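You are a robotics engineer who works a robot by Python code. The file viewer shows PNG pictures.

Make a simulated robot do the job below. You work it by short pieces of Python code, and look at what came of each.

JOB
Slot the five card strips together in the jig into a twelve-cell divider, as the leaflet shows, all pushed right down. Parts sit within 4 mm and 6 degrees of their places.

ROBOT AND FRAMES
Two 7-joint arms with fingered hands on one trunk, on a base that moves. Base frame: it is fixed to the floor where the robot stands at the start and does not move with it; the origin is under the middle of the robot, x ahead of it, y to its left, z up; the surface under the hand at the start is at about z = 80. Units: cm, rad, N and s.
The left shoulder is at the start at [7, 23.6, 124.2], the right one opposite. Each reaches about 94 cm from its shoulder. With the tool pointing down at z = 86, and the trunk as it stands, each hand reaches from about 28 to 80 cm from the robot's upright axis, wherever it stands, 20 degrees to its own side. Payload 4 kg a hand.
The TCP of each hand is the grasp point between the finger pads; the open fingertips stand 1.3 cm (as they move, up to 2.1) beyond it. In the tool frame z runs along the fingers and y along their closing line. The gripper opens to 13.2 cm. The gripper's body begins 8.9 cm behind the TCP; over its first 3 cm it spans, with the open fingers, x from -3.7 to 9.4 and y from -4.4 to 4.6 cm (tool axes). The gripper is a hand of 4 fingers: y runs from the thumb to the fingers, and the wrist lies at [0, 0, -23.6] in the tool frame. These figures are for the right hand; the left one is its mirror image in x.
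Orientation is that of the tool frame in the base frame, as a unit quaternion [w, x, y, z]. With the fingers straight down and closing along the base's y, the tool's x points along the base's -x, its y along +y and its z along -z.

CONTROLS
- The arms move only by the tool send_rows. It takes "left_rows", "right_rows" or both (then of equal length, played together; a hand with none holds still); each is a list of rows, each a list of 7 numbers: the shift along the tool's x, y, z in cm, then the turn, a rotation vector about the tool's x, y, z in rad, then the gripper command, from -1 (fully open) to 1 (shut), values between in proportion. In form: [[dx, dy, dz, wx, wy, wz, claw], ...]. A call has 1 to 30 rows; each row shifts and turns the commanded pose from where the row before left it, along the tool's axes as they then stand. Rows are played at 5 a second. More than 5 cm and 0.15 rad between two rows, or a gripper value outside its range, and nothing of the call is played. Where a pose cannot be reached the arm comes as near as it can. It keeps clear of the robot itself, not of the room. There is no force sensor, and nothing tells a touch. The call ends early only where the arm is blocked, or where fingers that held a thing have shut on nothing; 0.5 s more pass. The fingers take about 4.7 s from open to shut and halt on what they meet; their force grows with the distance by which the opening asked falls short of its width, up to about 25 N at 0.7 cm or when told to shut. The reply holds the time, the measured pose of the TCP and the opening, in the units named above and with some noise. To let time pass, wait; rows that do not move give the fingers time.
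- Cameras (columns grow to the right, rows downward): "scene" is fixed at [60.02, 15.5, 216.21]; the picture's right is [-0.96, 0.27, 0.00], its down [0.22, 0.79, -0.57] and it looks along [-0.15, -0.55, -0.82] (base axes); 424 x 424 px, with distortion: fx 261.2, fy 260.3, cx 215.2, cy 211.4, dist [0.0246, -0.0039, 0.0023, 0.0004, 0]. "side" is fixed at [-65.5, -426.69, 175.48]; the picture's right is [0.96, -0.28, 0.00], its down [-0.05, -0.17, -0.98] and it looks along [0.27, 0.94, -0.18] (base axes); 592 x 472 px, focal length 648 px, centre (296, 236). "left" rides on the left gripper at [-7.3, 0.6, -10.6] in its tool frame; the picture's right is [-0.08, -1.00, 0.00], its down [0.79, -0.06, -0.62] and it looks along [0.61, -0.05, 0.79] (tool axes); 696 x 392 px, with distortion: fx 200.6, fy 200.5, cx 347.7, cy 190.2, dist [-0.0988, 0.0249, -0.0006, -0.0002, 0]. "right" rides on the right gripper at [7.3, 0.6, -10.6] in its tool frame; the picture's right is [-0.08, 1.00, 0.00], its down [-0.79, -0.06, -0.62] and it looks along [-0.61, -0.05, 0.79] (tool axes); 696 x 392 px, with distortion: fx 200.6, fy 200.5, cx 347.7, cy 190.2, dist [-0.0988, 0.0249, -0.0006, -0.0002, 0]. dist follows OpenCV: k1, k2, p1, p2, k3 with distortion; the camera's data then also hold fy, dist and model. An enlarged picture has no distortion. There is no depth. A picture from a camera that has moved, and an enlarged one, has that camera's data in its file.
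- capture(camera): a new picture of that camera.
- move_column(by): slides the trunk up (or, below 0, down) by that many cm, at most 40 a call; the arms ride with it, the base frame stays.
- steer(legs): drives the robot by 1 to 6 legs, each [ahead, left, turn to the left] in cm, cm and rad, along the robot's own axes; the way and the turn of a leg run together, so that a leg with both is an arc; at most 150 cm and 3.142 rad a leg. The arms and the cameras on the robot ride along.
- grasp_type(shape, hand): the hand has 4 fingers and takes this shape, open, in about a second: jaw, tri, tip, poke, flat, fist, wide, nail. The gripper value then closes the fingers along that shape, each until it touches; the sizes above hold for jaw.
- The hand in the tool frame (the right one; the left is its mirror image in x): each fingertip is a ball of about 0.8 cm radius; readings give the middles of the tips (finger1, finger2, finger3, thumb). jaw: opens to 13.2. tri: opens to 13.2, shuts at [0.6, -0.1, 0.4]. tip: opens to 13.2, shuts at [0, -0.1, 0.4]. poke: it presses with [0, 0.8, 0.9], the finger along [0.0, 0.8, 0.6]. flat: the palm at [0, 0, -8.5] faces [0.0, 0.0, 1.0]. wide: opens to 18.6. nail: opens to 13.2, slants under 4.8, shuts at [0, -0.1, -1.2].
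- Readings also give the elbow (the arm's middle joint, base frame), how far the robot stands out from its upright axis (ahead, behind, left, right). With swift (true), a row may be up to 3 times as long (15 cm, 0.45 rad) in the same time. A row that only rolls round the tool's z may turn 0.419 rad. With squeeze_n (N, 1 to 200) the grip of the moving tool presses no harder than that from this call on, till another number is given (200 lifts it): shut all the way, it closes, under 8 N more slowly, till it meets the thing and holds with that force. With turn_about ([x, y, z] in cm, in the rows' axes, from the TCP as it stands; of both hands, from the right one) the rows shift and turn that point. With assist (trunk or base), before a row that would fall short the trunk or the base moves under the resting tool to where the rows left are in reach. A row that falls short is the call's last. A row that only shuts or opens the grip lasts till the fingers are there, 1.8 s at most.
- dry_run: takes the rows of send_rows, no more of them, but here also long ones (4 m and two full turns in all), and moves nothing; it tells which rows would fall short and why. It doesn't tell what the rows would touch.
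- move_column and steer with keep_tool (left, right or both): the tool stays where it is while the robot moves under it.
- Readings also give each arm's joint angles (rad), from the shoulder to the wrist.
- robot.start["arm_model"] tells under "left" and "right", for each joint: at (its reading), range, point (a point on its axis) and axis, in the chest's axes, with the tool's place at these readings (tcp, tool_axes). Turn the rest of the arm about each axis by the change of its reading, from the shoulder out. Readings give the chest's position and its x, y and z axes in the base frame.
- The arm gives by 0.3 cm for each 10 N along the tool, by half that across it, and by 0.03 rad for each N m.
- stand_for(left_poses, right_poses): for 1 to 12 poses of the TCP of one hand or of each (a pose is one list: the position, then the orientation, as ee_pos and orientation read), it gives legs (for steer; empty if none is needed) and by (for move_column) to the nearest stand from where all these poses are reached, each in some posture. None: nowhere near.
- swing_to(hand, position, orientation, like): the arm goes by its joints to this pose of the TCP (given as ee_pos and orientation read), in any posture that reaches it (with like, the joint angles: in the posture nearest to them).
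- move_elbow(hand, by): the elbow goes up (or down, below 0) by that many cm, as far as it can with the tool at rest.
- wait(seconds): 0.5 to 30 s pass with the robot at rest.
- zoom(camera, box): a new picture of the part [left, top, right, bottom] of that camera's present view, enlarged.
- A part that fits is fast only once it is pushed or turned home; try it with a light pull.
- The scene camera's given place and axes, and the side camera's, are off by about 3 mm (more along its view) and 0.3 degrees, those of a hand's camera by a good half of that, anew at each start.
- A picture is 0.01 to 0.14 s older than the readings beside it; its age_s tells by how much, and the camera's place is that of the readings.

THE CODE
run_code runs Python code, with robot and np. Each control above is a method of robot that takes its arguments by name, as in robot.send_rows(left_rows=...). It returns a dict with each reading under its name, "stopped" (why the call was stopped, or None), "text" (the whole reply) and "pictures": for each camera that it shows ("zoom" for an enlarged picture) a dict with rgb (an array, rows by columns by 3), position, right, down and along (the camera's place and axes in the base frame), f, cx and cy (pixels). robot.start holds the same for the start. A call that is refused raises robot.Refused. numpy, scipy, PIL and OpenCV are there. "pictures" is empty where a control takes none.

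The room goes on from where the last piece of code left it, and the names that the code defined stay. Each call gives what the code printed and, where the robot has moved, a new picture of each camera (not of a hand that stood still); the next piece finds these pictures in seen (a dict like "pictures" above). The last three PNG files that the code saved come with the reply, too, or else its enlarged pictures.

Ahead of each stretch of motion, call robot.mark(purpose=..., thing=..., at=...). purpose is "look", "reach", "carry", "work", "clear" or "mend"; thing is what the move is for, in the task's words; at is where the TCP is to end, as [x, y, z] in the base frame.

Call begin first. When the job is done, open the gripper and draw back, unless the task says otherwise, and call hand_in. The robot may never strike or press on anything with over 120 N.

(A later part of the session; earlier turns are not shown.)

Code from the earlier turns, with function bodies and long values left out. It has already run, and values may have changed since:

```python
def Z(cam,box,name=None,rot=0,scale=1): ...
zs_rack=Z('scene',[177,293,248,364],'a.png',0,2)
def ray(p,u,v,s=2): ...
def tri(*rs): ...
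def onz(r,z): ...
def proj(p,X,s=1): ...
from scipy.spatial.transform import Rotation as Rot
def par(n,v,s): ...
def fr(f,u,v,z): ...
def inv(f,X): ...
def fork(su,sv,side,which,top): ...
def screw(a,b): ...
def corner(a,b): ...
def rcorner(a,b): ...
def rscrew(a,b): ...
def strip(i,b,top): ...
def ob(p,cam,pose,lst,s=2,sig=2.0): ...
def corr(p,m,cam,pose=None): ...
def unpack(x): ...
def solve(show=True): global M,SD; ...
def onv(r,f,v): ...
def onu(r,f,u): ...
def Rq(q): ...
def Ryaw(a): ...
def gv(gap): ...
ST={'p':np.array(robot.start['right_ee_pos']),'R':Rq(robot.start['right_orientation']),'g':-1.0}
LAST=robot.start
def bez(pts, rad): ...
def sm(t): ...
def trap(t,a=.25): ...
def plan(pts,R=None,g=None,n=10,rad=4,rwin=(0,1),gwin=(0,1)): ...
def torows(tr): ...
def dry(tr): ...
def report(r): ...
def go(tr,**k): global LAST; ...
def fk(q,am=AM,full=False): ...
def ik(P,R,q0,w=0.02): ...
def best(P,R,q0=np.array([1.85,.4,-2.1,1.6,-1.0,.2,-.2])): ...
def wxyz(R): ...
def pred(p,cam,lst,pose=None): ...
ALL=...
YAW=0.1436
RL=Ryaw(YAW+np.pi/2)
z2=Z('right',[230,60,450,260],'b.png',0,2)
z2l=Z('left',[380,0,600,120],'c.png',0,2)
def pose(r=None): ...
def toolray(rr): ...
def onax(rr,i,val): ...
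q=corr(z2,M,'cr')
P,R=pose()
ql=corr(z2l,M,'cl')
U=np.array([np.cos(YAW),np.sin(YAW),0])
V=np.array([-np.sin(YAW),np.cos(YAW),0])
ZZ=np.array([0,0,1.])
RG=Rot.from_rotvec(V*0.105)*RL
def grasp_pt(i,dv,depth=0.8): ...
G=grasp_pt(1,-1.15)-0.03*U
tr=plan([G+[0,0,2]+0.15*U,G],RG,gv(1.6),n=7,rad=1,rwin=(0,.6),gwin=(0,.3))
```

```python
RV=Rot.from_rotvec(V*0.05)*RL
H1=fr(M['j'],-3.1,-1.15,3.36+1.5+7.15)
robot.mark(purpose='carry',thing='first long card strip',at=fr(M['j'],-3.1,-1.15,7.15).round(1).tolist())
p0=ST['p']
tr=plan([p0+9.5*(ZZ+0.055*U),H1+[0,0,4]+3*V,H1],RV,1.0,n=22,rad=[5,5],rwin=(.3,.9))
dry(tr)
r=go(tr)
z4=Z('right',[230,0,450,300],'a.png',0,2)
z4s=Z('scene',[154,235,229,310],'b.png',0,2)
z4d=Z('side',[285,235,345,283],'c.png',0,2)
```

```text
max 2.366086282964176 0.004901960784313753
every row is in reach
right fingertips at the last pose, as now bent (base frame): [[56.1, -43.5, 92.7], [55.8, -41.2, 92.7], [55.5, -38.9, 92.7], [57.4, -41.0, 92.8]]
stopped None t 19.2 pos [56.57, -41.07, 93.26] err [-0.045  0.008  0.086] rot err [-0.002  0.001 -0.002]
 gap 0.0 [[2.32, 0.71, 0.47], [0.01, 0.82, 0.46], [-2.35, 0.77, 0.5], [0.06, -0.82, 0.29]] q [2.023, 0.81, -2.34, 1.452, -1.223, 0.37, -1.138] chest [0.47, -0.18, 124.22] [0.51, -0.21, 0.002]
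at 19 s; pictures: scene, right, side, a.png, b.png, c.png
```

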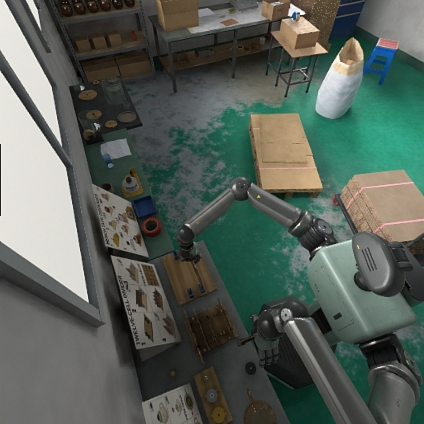

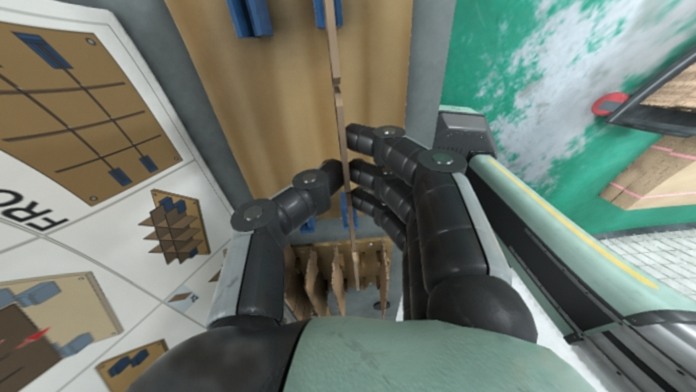

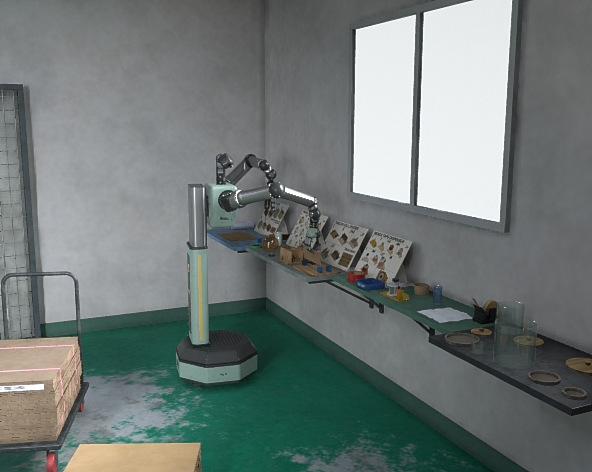

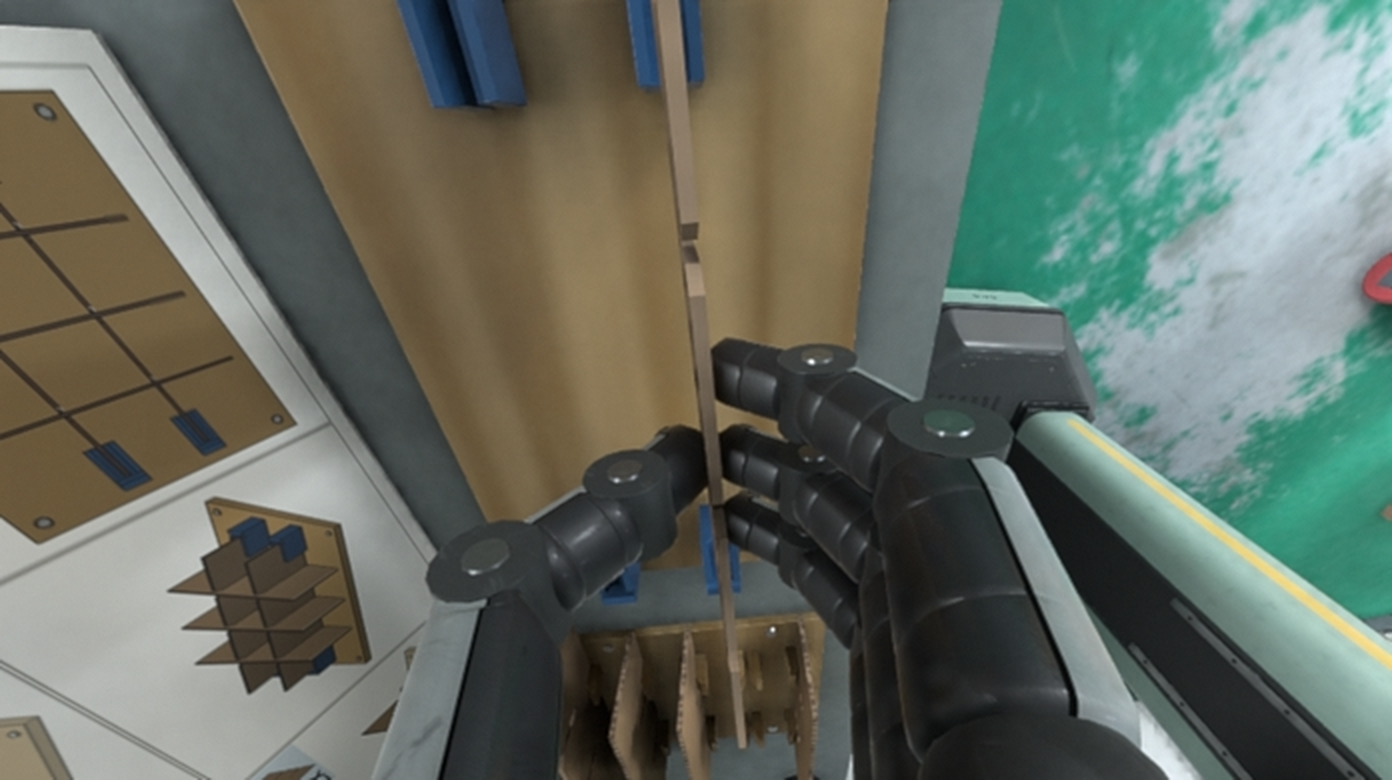

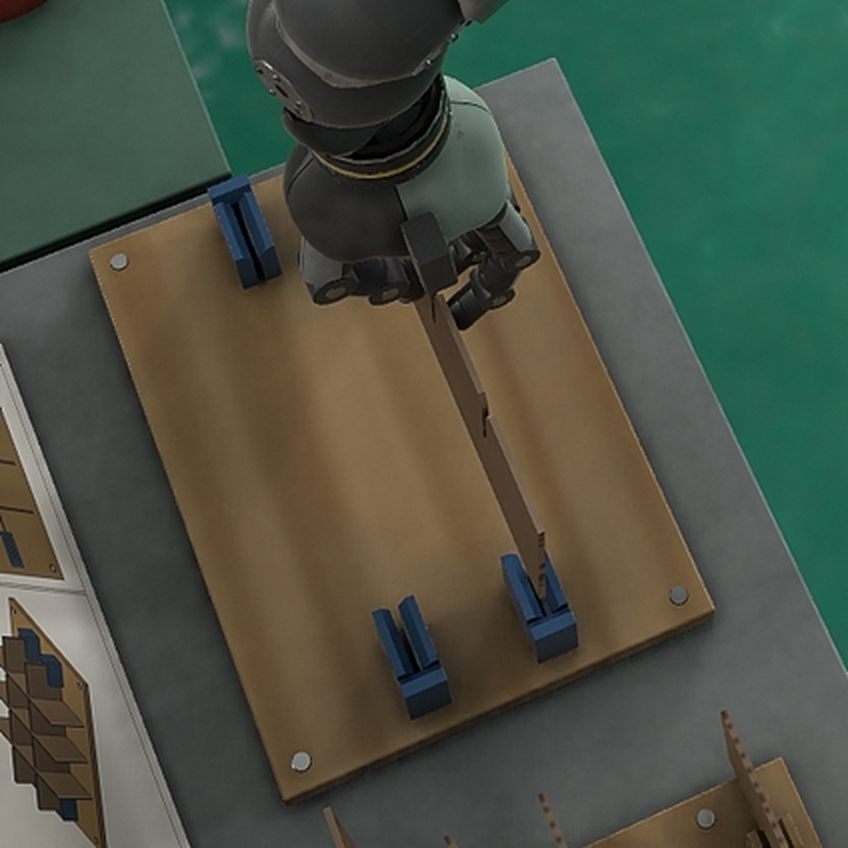

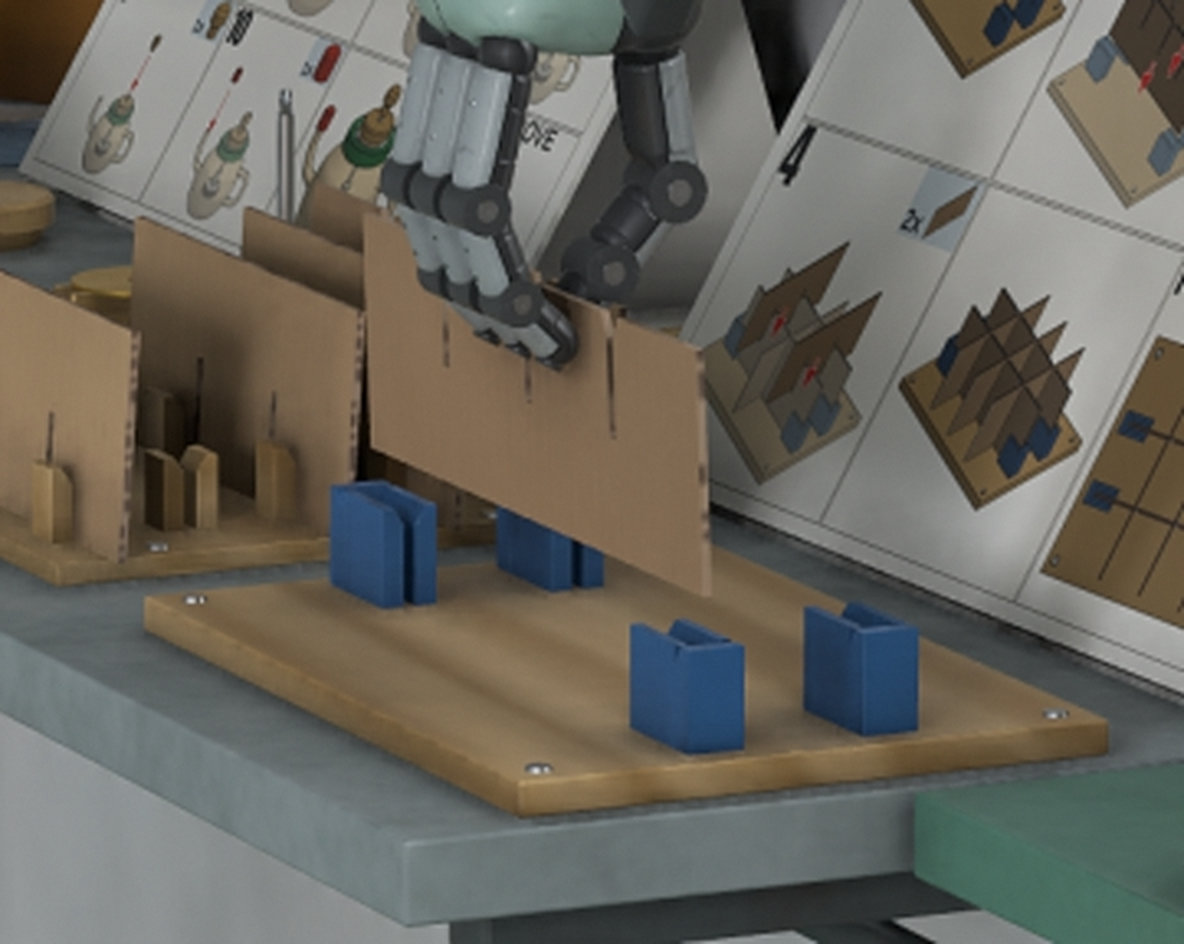

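```python
par('cd',[0]*6,[.3,.3,.6,.005,.005,.005])
def held(name,a,h,face=0):
    # a: along strip, h: height over its lower edge, face -1/0/1 ; params u,v,z(top centre), rotvec(u,v,z) in the jig frame
    def g(m):
        s=m[name]
        loc=np.array([face*.15,a,h-8]) if name[0]=='L' else np.array([a,face*.15,h-8])
        return fr(m['j'],*(s[:3]+Rot.from_rotvec(s[3:]).apply(loc)))
    return g
par('La',[-3.1,0,12.9,0,0,0],[1,1,1,.05,.1,.05])
ob(z4d,'cd',None,[(fork(-1,-1,-1,'2',0),682,753),(fork(-1,-1,1,'2',0),744,749),(fork(-1,-1,1,'2',1),744,643),(fork(1,-1,-1,'2',0),858,735),(fork(1,-1,1,'2',0),918,732),(fork(1,-1,1,'2',1),918,627),(fork(-1,1,-1,'2',1),331,486),(fork(-1,1,-1,'0',0),378,607),(fork(-1,1,1,'0',0),437,603),(screw(-1,-1),538,768),(screw(1,-1),1055,714),(screw(-1,1),195,599),(fork(-1,-1,-1,'0',1),630,624),(fork(1,-1,-1,'0',1),804,607),
 (held('La',-12.4,8),700,350),(held('La',-12.4,0),707,596),(held('La',12.4,8,-1),363,213),(held('La',12.4,0,-1),373,448)])
ob(z4s,'cs',None,[(screw(-1,1),679,595),(screw(1,1),301,761),(screw(1,-1),119,261),(held('La',12.4,8),541,534),(held('La',12.4,0),542,596)])
z4a=Z('right',[220,0,400,110],'a.png',0,2)
z4b=Z('right',[270,185,450,295],'b.png',0,2)
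solve(False);print(M['La'],SD['La'],M['j'])
for p in (z4a,z4b): pred(p,'cr',[('h%g,%g'%(a,h),held('La',a,h)) for a in (-12.4,-6.8,-5.6,12.4) for h in (0,8)]+[('f%s'%((a,b,c,d,e),),fork(a,b,c,d,e)) for a in (-1,1) for b in (-1,1) for c in (-1,1) for d,e in (('0',0),('0',1),('2',1))])
```

```text
rms 0.5524766414187068 bad [(143, 682, 753, array([2.5, 1. ]))]
[-3.284 -0.161 12.827 -0.002 -0.04   0.001] [0.057 0.065 0.042 0.003 0.008 0.003] [ 59.506 -39.495  81.16    0.143]
h-6.8,0 [859. 475.]; h-6.8,8 [896. 576.]; h-5.6,0 [871. 588.]; h-5.6,8 [913. 761.]; f(-1, -1, -1, '0', 0) [921. 235.]; f(-1, -1, -1, '0', 1) [931. 216.]; f(-1, -1, 1, '0', 0) [781. 249.]; f(-1, -1, 1, '0', 1) [764. 232.]; f(1, -1, -1, '0', 0) [479. 279.]; f(1, -1, -1, '0', 1) [406. 268.]; f(1, -1, 1, '0', 0) [340. 293.]; f(1, -1, 1, '0', 1) [241. 284.]; 
h12.4,0 [627. 318.]; h12.4,8 [682. 733.]; f(-1, 1, -1, '0', 0) [655.  45.]; f(-1, 1, -1, '0', 1) [669. 153.]; f(-1, 1, -1, '2', 1) [679. 299.]; f(-1, 1, 1, '0', 0) [562.  54.]; f(-1, 1, 1, '0', 1) [567. 163.]; f(-1, 1, 1, '2', 1) [586. 308.]; f(1, 1, -1, '0', 0) [362.  72.]; f(1, 1, -1, '0', 1) [346. 183.]; f(1, 1, -1, '2', 1) [385. 326.]; f(1, 1, 1, '0', 0) [270.  81.]; f(1, 1, 1, '0', 1) [244. 193.]; f(1, 1, 1, '2', 1) [292. 335.];
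at 19 s; pictures: a.png, b.png
```

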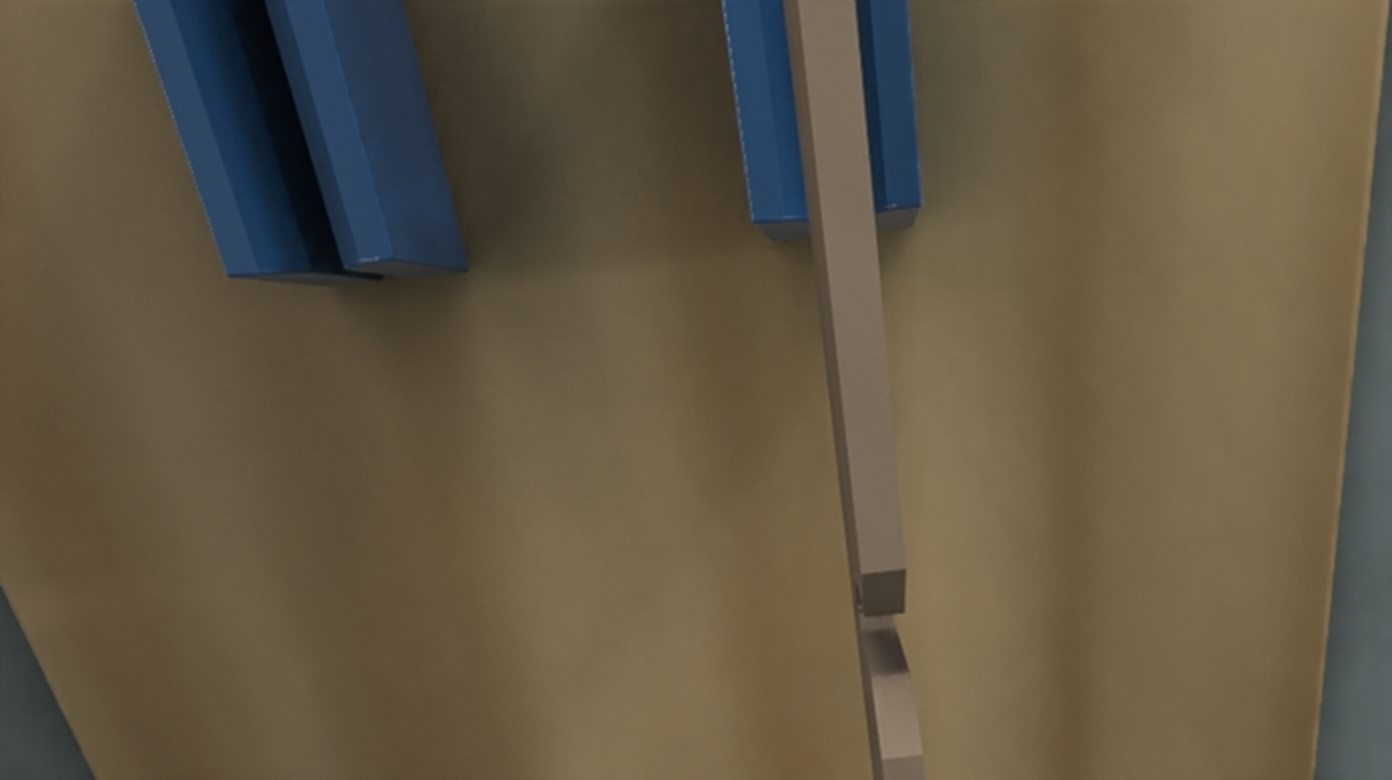

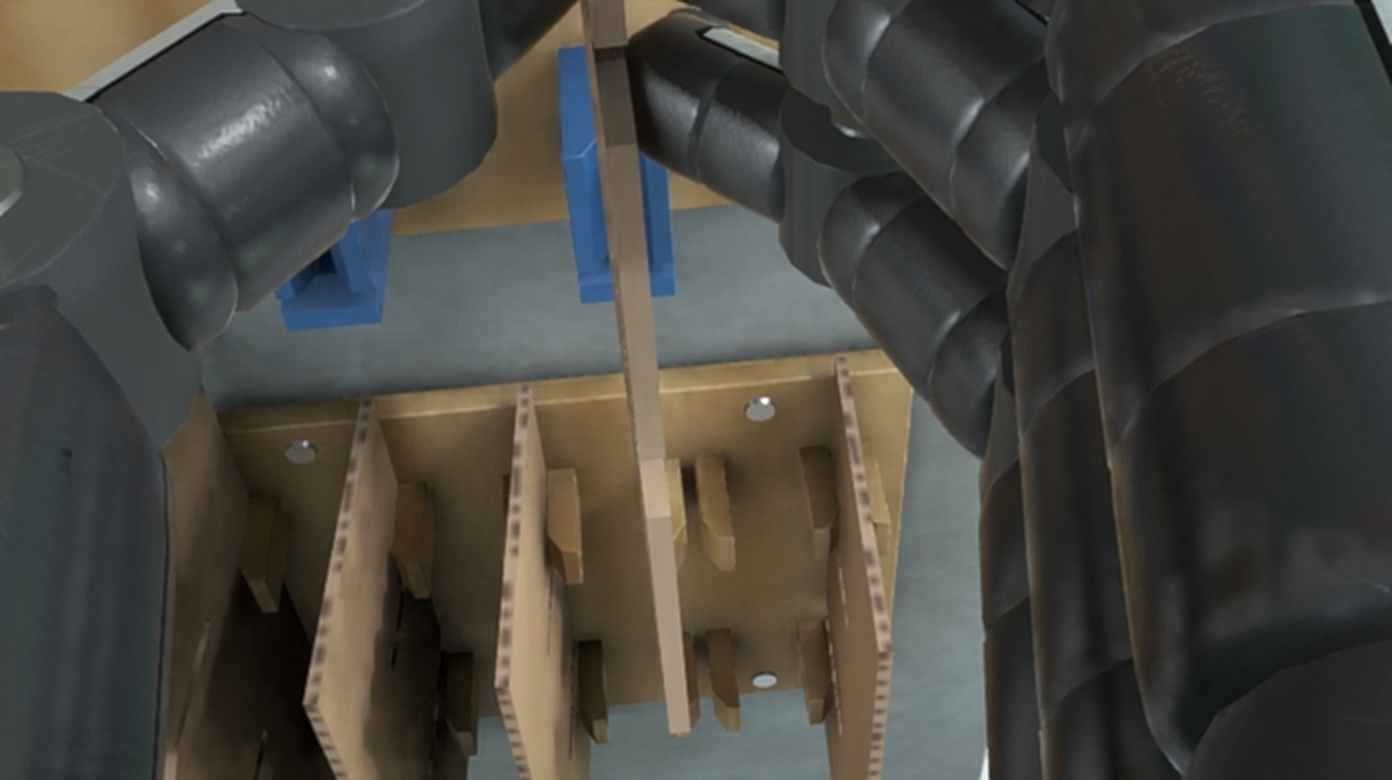

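```python
par('mo',0.6,.03)
def mouth(name,c,s,h=8): return lambda m: held(name,c+s*m['mo'],h)(m)
ob(z4a,'cr','r4',[(fork(-1,-1,-1,'0',1),921,206),(fork(-1,-1,1,'0',1),753,222),(fork(1,-1,1,'0',1),228,276),(fork(1,-1,-1,'0',1),395,259),(fork(1,-1,-1,'0',0),468,271),(fork(-1,-1,-1,'0',0),912,226),(fork(-1,-1,1,'0',0),771,240),(mouth('La',-6.2,-1),883,571),(mouth('La',-6.2,1),902,757)])
ob(z4b,'cr','r4',[(fork(-1,1,1,'0',0),558,49),(fork(-1,1,1,'0',1),563,157),(fork(-1,1,1,'2',1),582,303),(fork(-1,1,-1,'2',1),676,294),(fork(1,1,-1,'2',1),381,322),(fork(1,1,1,'2',1),287,331),(rscrew(-1,-1),759,409),(rscrew(1,-1),301,452),(rscrew(-1,1),764,680),(held('La',12.4,8),680,733),(mouth('La',6.2,1),658,517),(mouth('La',6.2,-1),652,459),(mouth('La',0,-1),611,46),(mouth('La',0,1),621,145)])
solve(False);print(M['La'],SD['La'],M['j'],M['cr'],M['r4'])
for a in (-12.4,12.4): print(inv(M['j'],held('La',a,0)(M)))
print(inv(M['j'],pose()[0]),inv(M['j'],ST['p']))
```

```text
rms 0.5308133544535258 bad [(143, 682, 753, array([2.6, 1.1]))]
[-3.292 -0.112 12.846  0.    -0.043  0.002] [0.023 0.025 0.033 0.002 0.007 0.001] [ 59.558 -39.492  81.145   0.144] [0.068 0.061 0.489 0.002 0.    0.   ] [ 0.025  0.022  0.017 -0.001  0.001  0.002]
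[ -2.925 -12.511   4.854]
[-2.965 12.289  4.854]
[-3.183 -1.134 12.115] [-3.14  -1.148 12.029]
at 19 s; pictures: none, as the robot has not moved
```

```python
RJ=Rot.from_rotvec([0,0,M['j'][3]])
def aim(name,u,v,z):
    s=M[name];dR=RJ*Rot.from_rotvec(s[3:]).inv()*RJ.inv()
    c=fr(M['j'],*s[:3]);c2=fr(M['j'],u,v,z)
    return c2+dR.apply(ST['p']-c),dR*ST['R']
pa,Ra=aim('La',-3.1,0,8.0)
print(inv(M['j'],pa),(Ra*RL.inv()).as_rotvec())
tr=plan([pa+[0,0,4.1],pa-[0,0,0.15]],Ra,1.0,n=14,rad=.3,rwin=(0,.28))
r=go(tr)
z5=Z('right',[230,0,450,300],'a.png',0,2)
z5s=Z('scene',[154,235,229,310],'b.png',0,2)
z5d=Z('side',[285,235,345,283],'c.png',0,2)
pred(z5d,'cd',[('top%d'%b,(lambda m,b=b: fr(m['j'],-3.1,b*12.4,8))) for b in (-1,1)])
```

```text
[-2.985 -1.037  7.177] [-0.013  0.092 -0.002]
stopped None t 22.4 pos [56.75, -41.02, 88.27] err [-0.002 -0.075  0.098] rot err [-0.    -0.001 -0.002]
 gap 0.0 [[2.32, 0.71, 0.47], [0.01, 0.82, 0.46], [-2.35, 0.77, 0.5], [0.06, -0.82, 0.29]] q [1.866, 0.773, -2.281, 1.349, -1.21, 0.346, -1.171] chest [0.32, -0.16, 124.39] [0.51, -0.21, 0.002]
top-1 [702. 499.]; top1 [371. 353.];
at 22 s; pictures: scene, right, side, a.png, b.png, c.png
```

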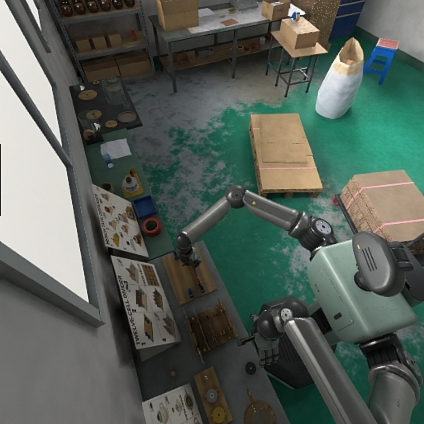

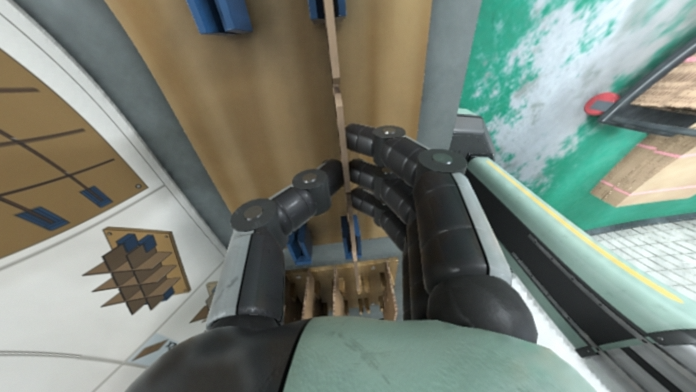

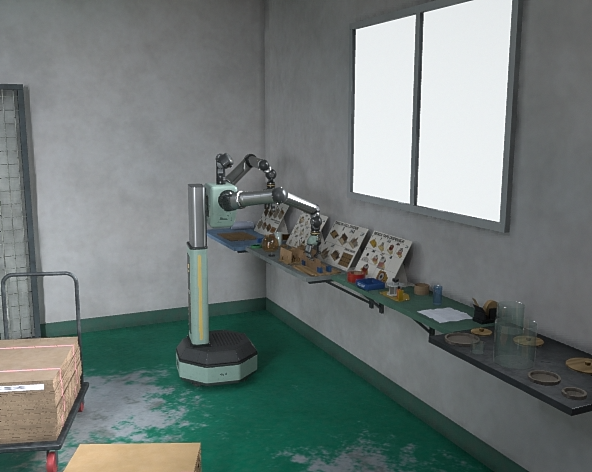

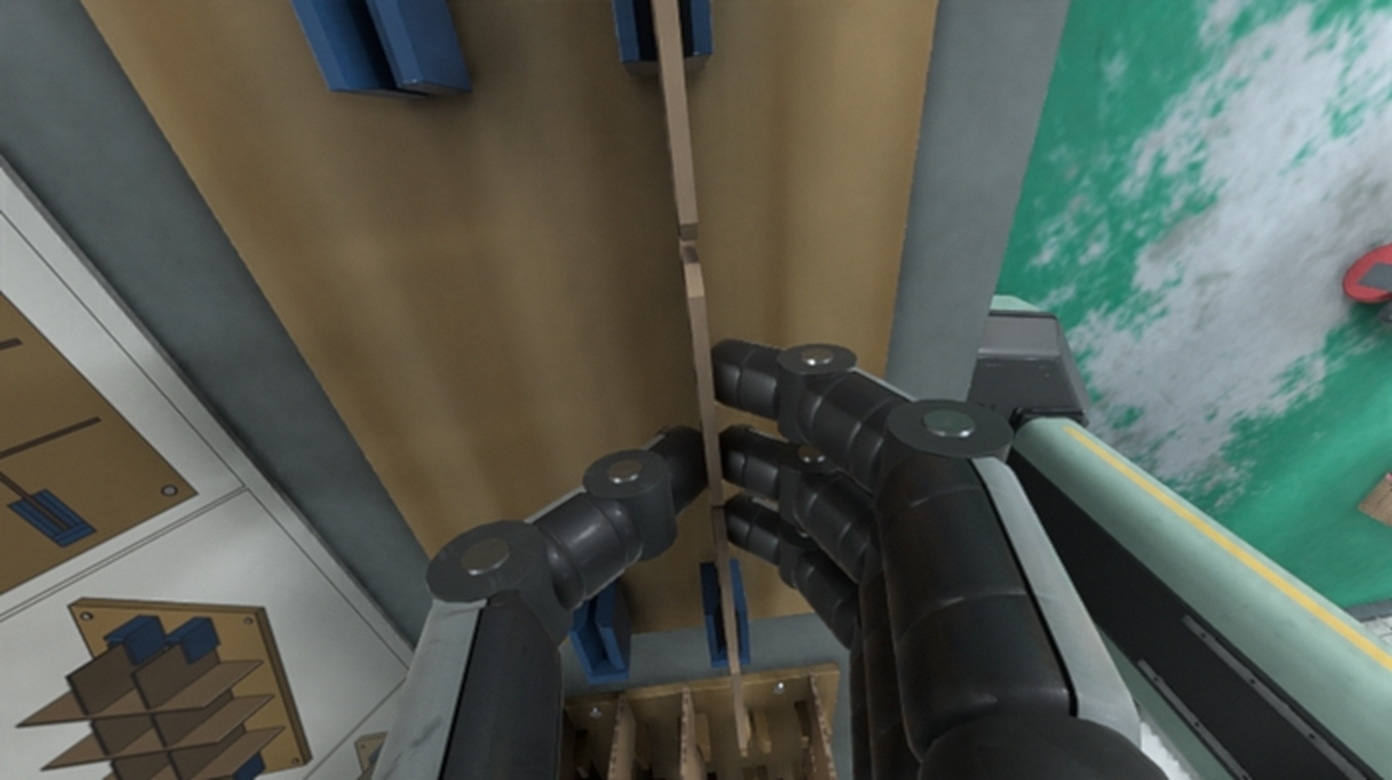

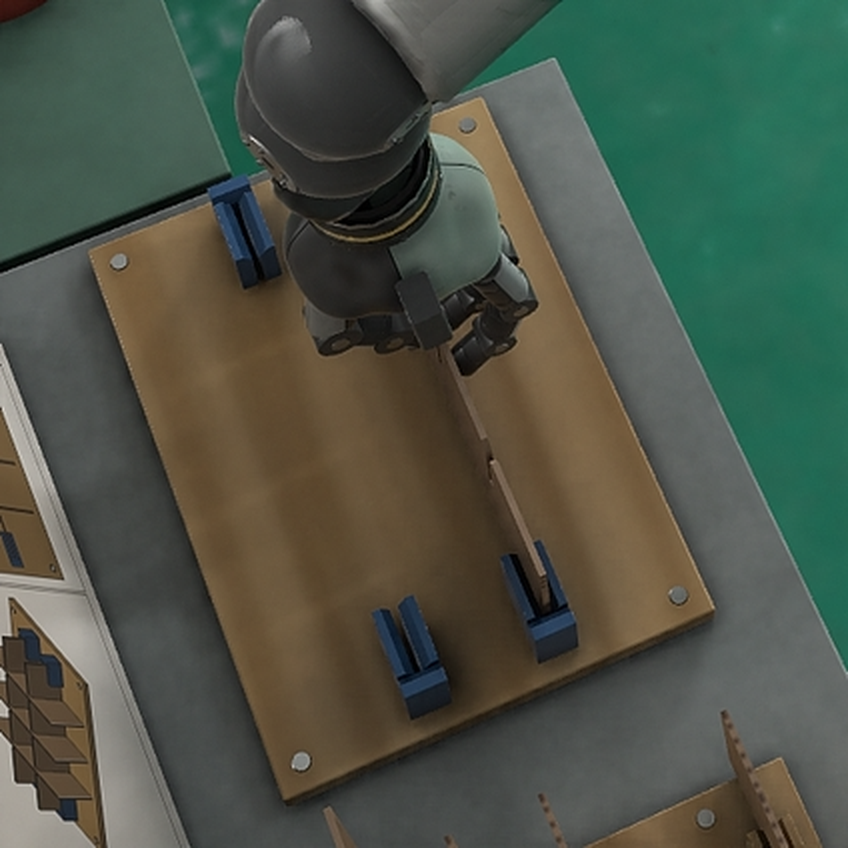

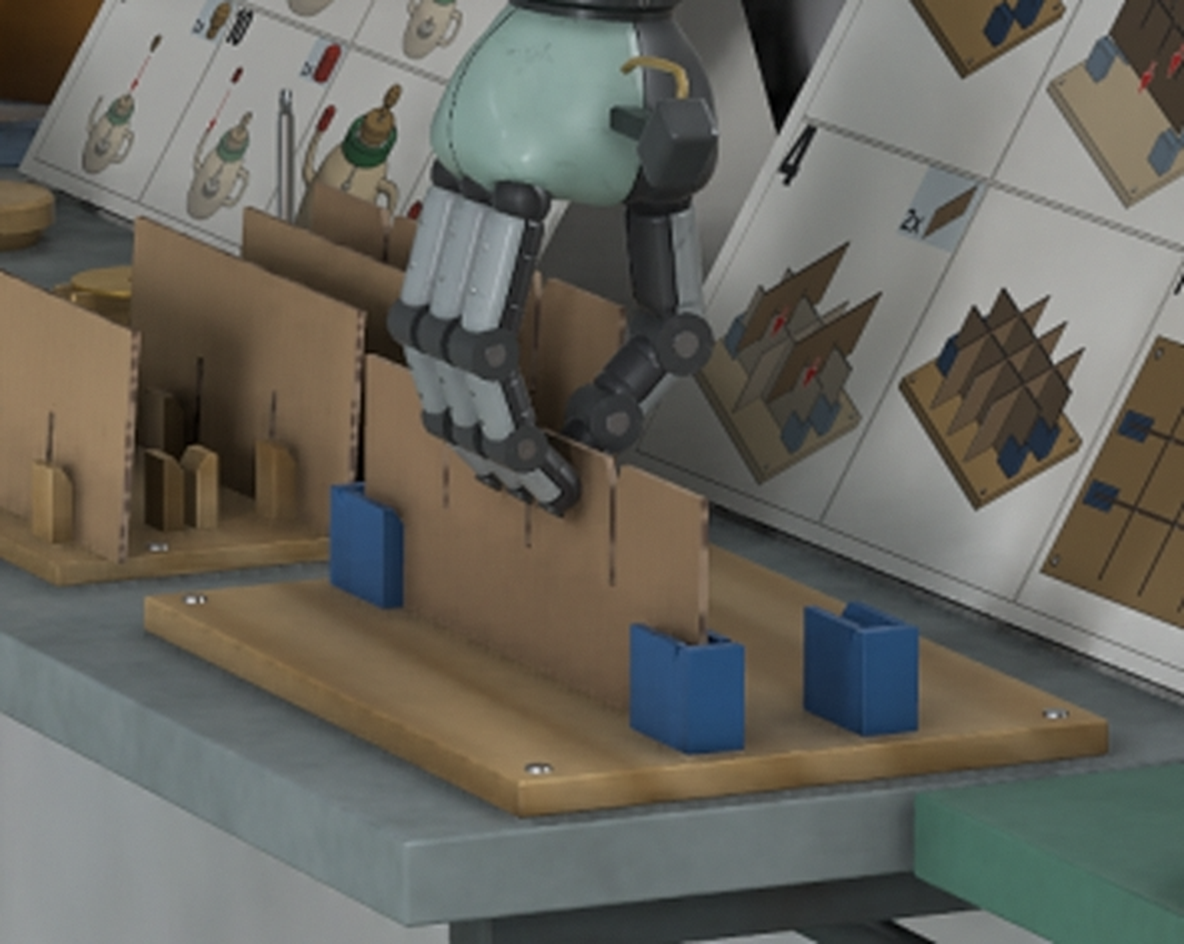

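```python
robot.mark(purpose='work',thing='first long card strip, pushed right down',at=(ST['p']-[0,0,.25]).round(1).tolist())
r=go(plan([ST['p']-[0,0,.25]],n=2))
z5=Z('right',[230,0,450,300],'a.png',0,1)
z5d=Z('side',[285,235,345,283],'c.png',0,2)
```

```text
stopped None t 22.9 pos [56.72, -41.03, 88.23] err [-0.032 -0.085  0.308] rot err [ 0.001 -0.003 -0.002]
 gap 0.0 [[2.33, 0.76, 0.48], [0.01, 0.82, 0.46], [-2.35, 0.77, 0.5], [0.06, -0.82, 0.29]] q [1.864, 0.775, -2.281, 1.347, -1.208, 0.344, -1.171] chest [0.27, -0.12, 124.39] [0.51, -0.21, 0.002]
at 23 s; pictures: scene, side, a.png, c.png
```

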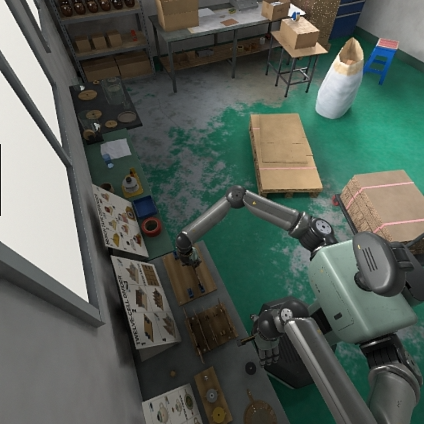

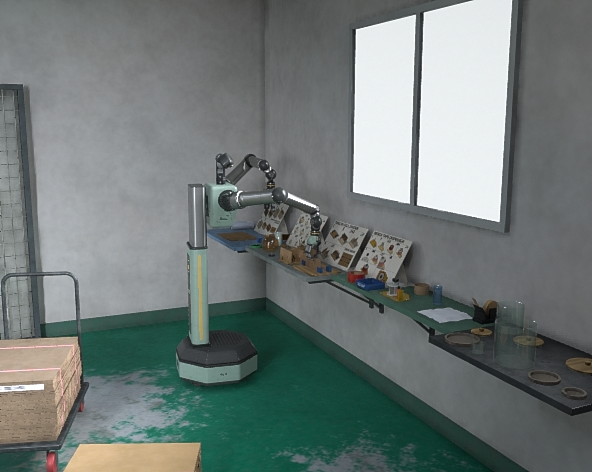

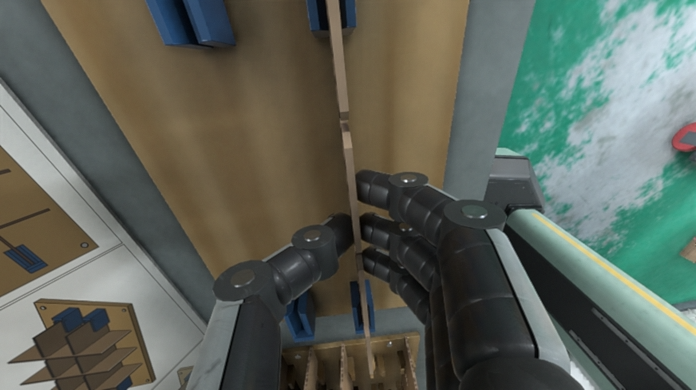

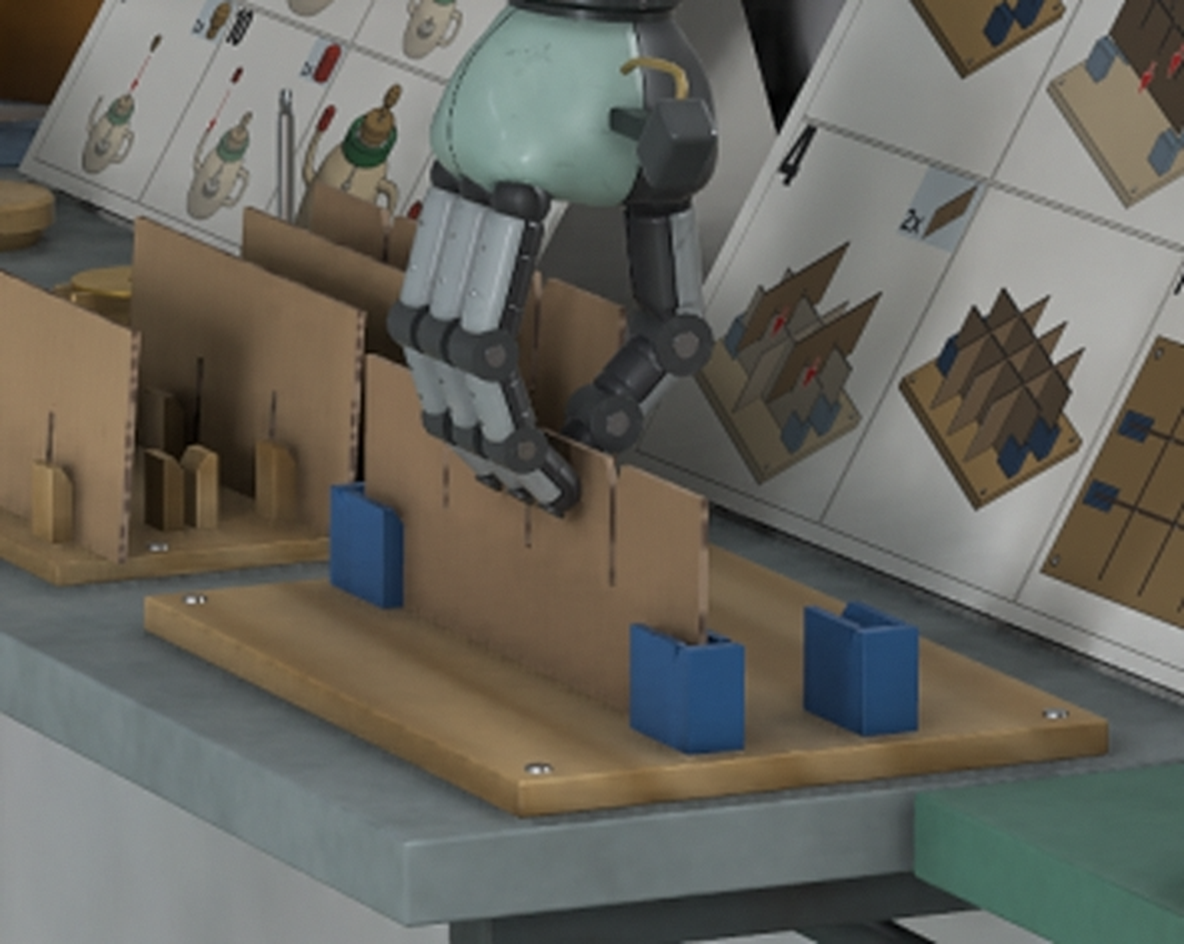

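```python
print('leaflet corner',onz(ray(corr(zs_rack,M,'cs'),60,572),80))
robot.mark(purpose='clear',thing='first long card strip',at=(ST['p']+[0,0,.3]).round(1).tolist())
p=ST['p']
r=go([(p+[0,0,.3],ST['R'],1.0),(p+[0,0,.3],ST['R'],gv(1.8))])
G=grasp_pt(4,-1.15)+0.08*U
robot.mark(purpose='reach',thing='second long card strip',at=G.round(1).tolist())
RG=Rot.from_rotvec(V*0.13)*RL
if r['right_finger_gap']>1.2:
    tr=plan([ST['p']+[0,0,6],G+[0,0,6.5]+.35*U,G],RG,gv(1.8),n=22,rad=[4,4],rwin=(.2,.8))
    dry(tr)
    r=go(tr)
    z3=Z('right',[230,60,450,260],'b.png',0,2)
```

```text
leaflet corner [69.722 -8.088 80.   ]
stopped None t 24.4 pos [56.79, -41.01, 88.23] err [ 0.038 -0.065  0.008] rot err [-0.002  0.003  0.001]
 gap 1.78 [[2.32, 1.69, 0.53], [-0.03, 1.6, 0.49], [-2.28, 1.69, 0.5], [-0.03, -1.79, 0.31]] q [1.864, 0.775, -2.279, 1.351, -1.21, 0.344, -1.169] chest [0.37, -0.18, 124.38] [0.51, -0.21, 0.002]
max 2.535359065478918 0.0032652577475062172
every row is in reach
right fingertips at the last pose, as now bent (base frame): [[62.7, -12.1, 87.6], [62.5, -9.8, 87.6], [62.0, -7.6, 87.6], [65.9, -9.3, 87.3]]
stopped None t 29.8 pos [64.29, -9.57, 87.84] err [ 0.125 -0.008 -0.049] rot err [-0.002  0.    -0.002]
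 gap 1.86 [[2.32, 1.69, 0.53], [0.01, 1.74, 0.58], [-2.28, 1.69, 0.5], [-0.03, -1.88, 0.28]] q [1.705, -0.01, -2.248, 0.831, -1.239, 0.63, -0.855] chest [0.55, 0.0, 124.18] [0.51, -0.21, 0.002]
at 30 s; pictures: scene, right, side, b.png
```

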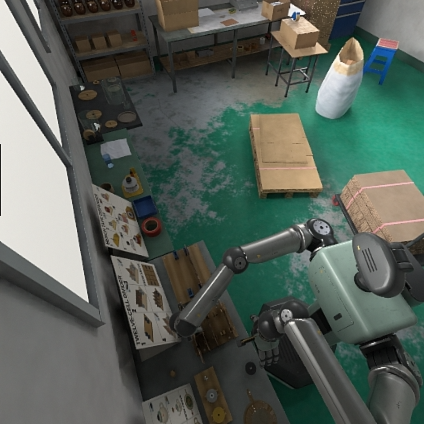

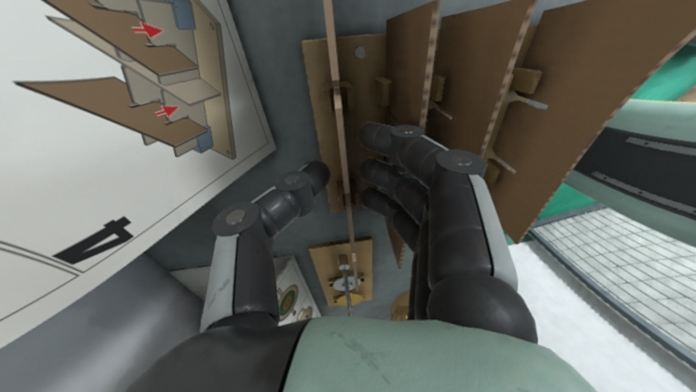

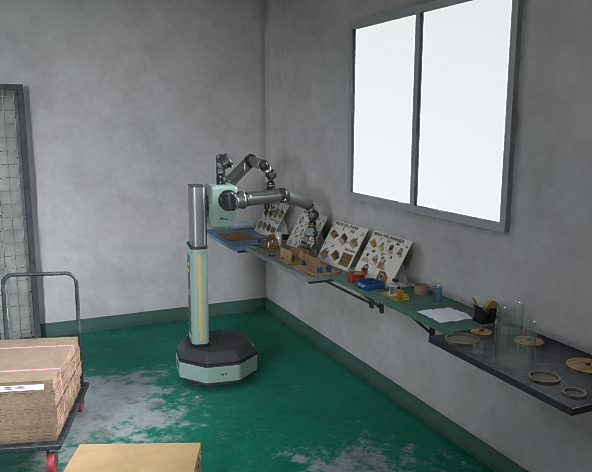

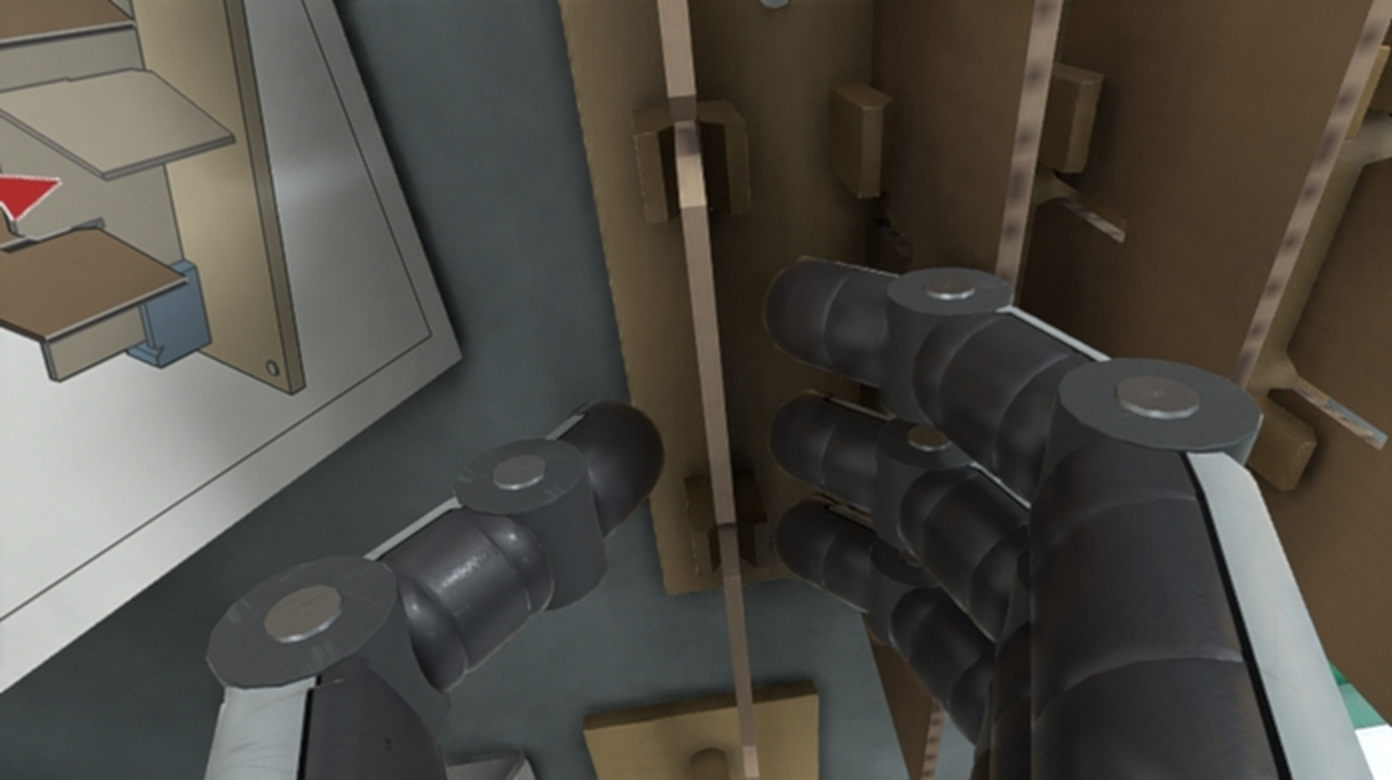

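```python
r=go([(ST['p'],ST['R'],1.0)],squeeze_n=15)
RV=Rot.from_rotvec(V*0.095)*RL
H2=fr(M['j'],3.1+0.08,-1.12,3.36+1.3+7.15)
robot.mark(purpose='carry',thing='second long card strip',at=fr(M['j'],3.18,-1.12,7.1).round(1).tolist())
p0=ST['p']
tr=plan([p0+9.5*(ZZ+0.05*U),H2+[0,0,4.5]+4*V+0.6*U,H2],RV,1.0,n=22,rad=[4.5,5],rwin=(.3,.9))
dry(tr)
r=go(tr)
z6s=Z('scene',[154,235,229,310],'b.png',0,2)
z6d=Z('side',[285,235,345,283],'c.png',0,2)
z6=Z('right',[230,0,450,300],'a.png',0,2)
```

```text
stopped None t 31.1 pos [64.27, -9.57, 87.85] err [ 0.105 -0.008 -0.039] rot err [-0.001  0.002 -0.002]
 gap 0.0 [[2.27, 0.68, 0.53], [-0.12, 0.71, 0.54], [-2.31, 0.7, 0.53], [0.0, -0.97, 0.33]] q [1.707, -0.01, -2.246, 0.833, -1.239, 0.63, -0.853] chest [0.55, 0.0, 124.18] [0.51, -0.21, 0.002]
max 2.420342062273712 0.003119429590017845
every row is in reach
right fingertips at the last pose, as now bent (base frame): [[62.4, -42.6, 92.5], [62.1, -40.3, 92.5], [61.7, -38.0, 92.5], [63.7, -40.1, 92.6]]
stopped None t 36.5 pos [62.88, -40.29, 92.98] err [ 0.014 -0.144  0.025] rot err [ 0.001  0.002 -0.001]
 gap 0.0 [[2.27, 0.68, 0.53], [-0.12, 0.71, 0.54], [-2.29, 0.61, 0.5], [0.0, -0.97, 0.33]] q [1.887, 0.559, -2.365, 1.031, -1.258, 0.569, -1.288] chest [0.36, -0.11, 124.1] [0.51, -0.21, 0.002]
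at 37 s; pictures: scene, right, side, b.png, c.png, a.png
```

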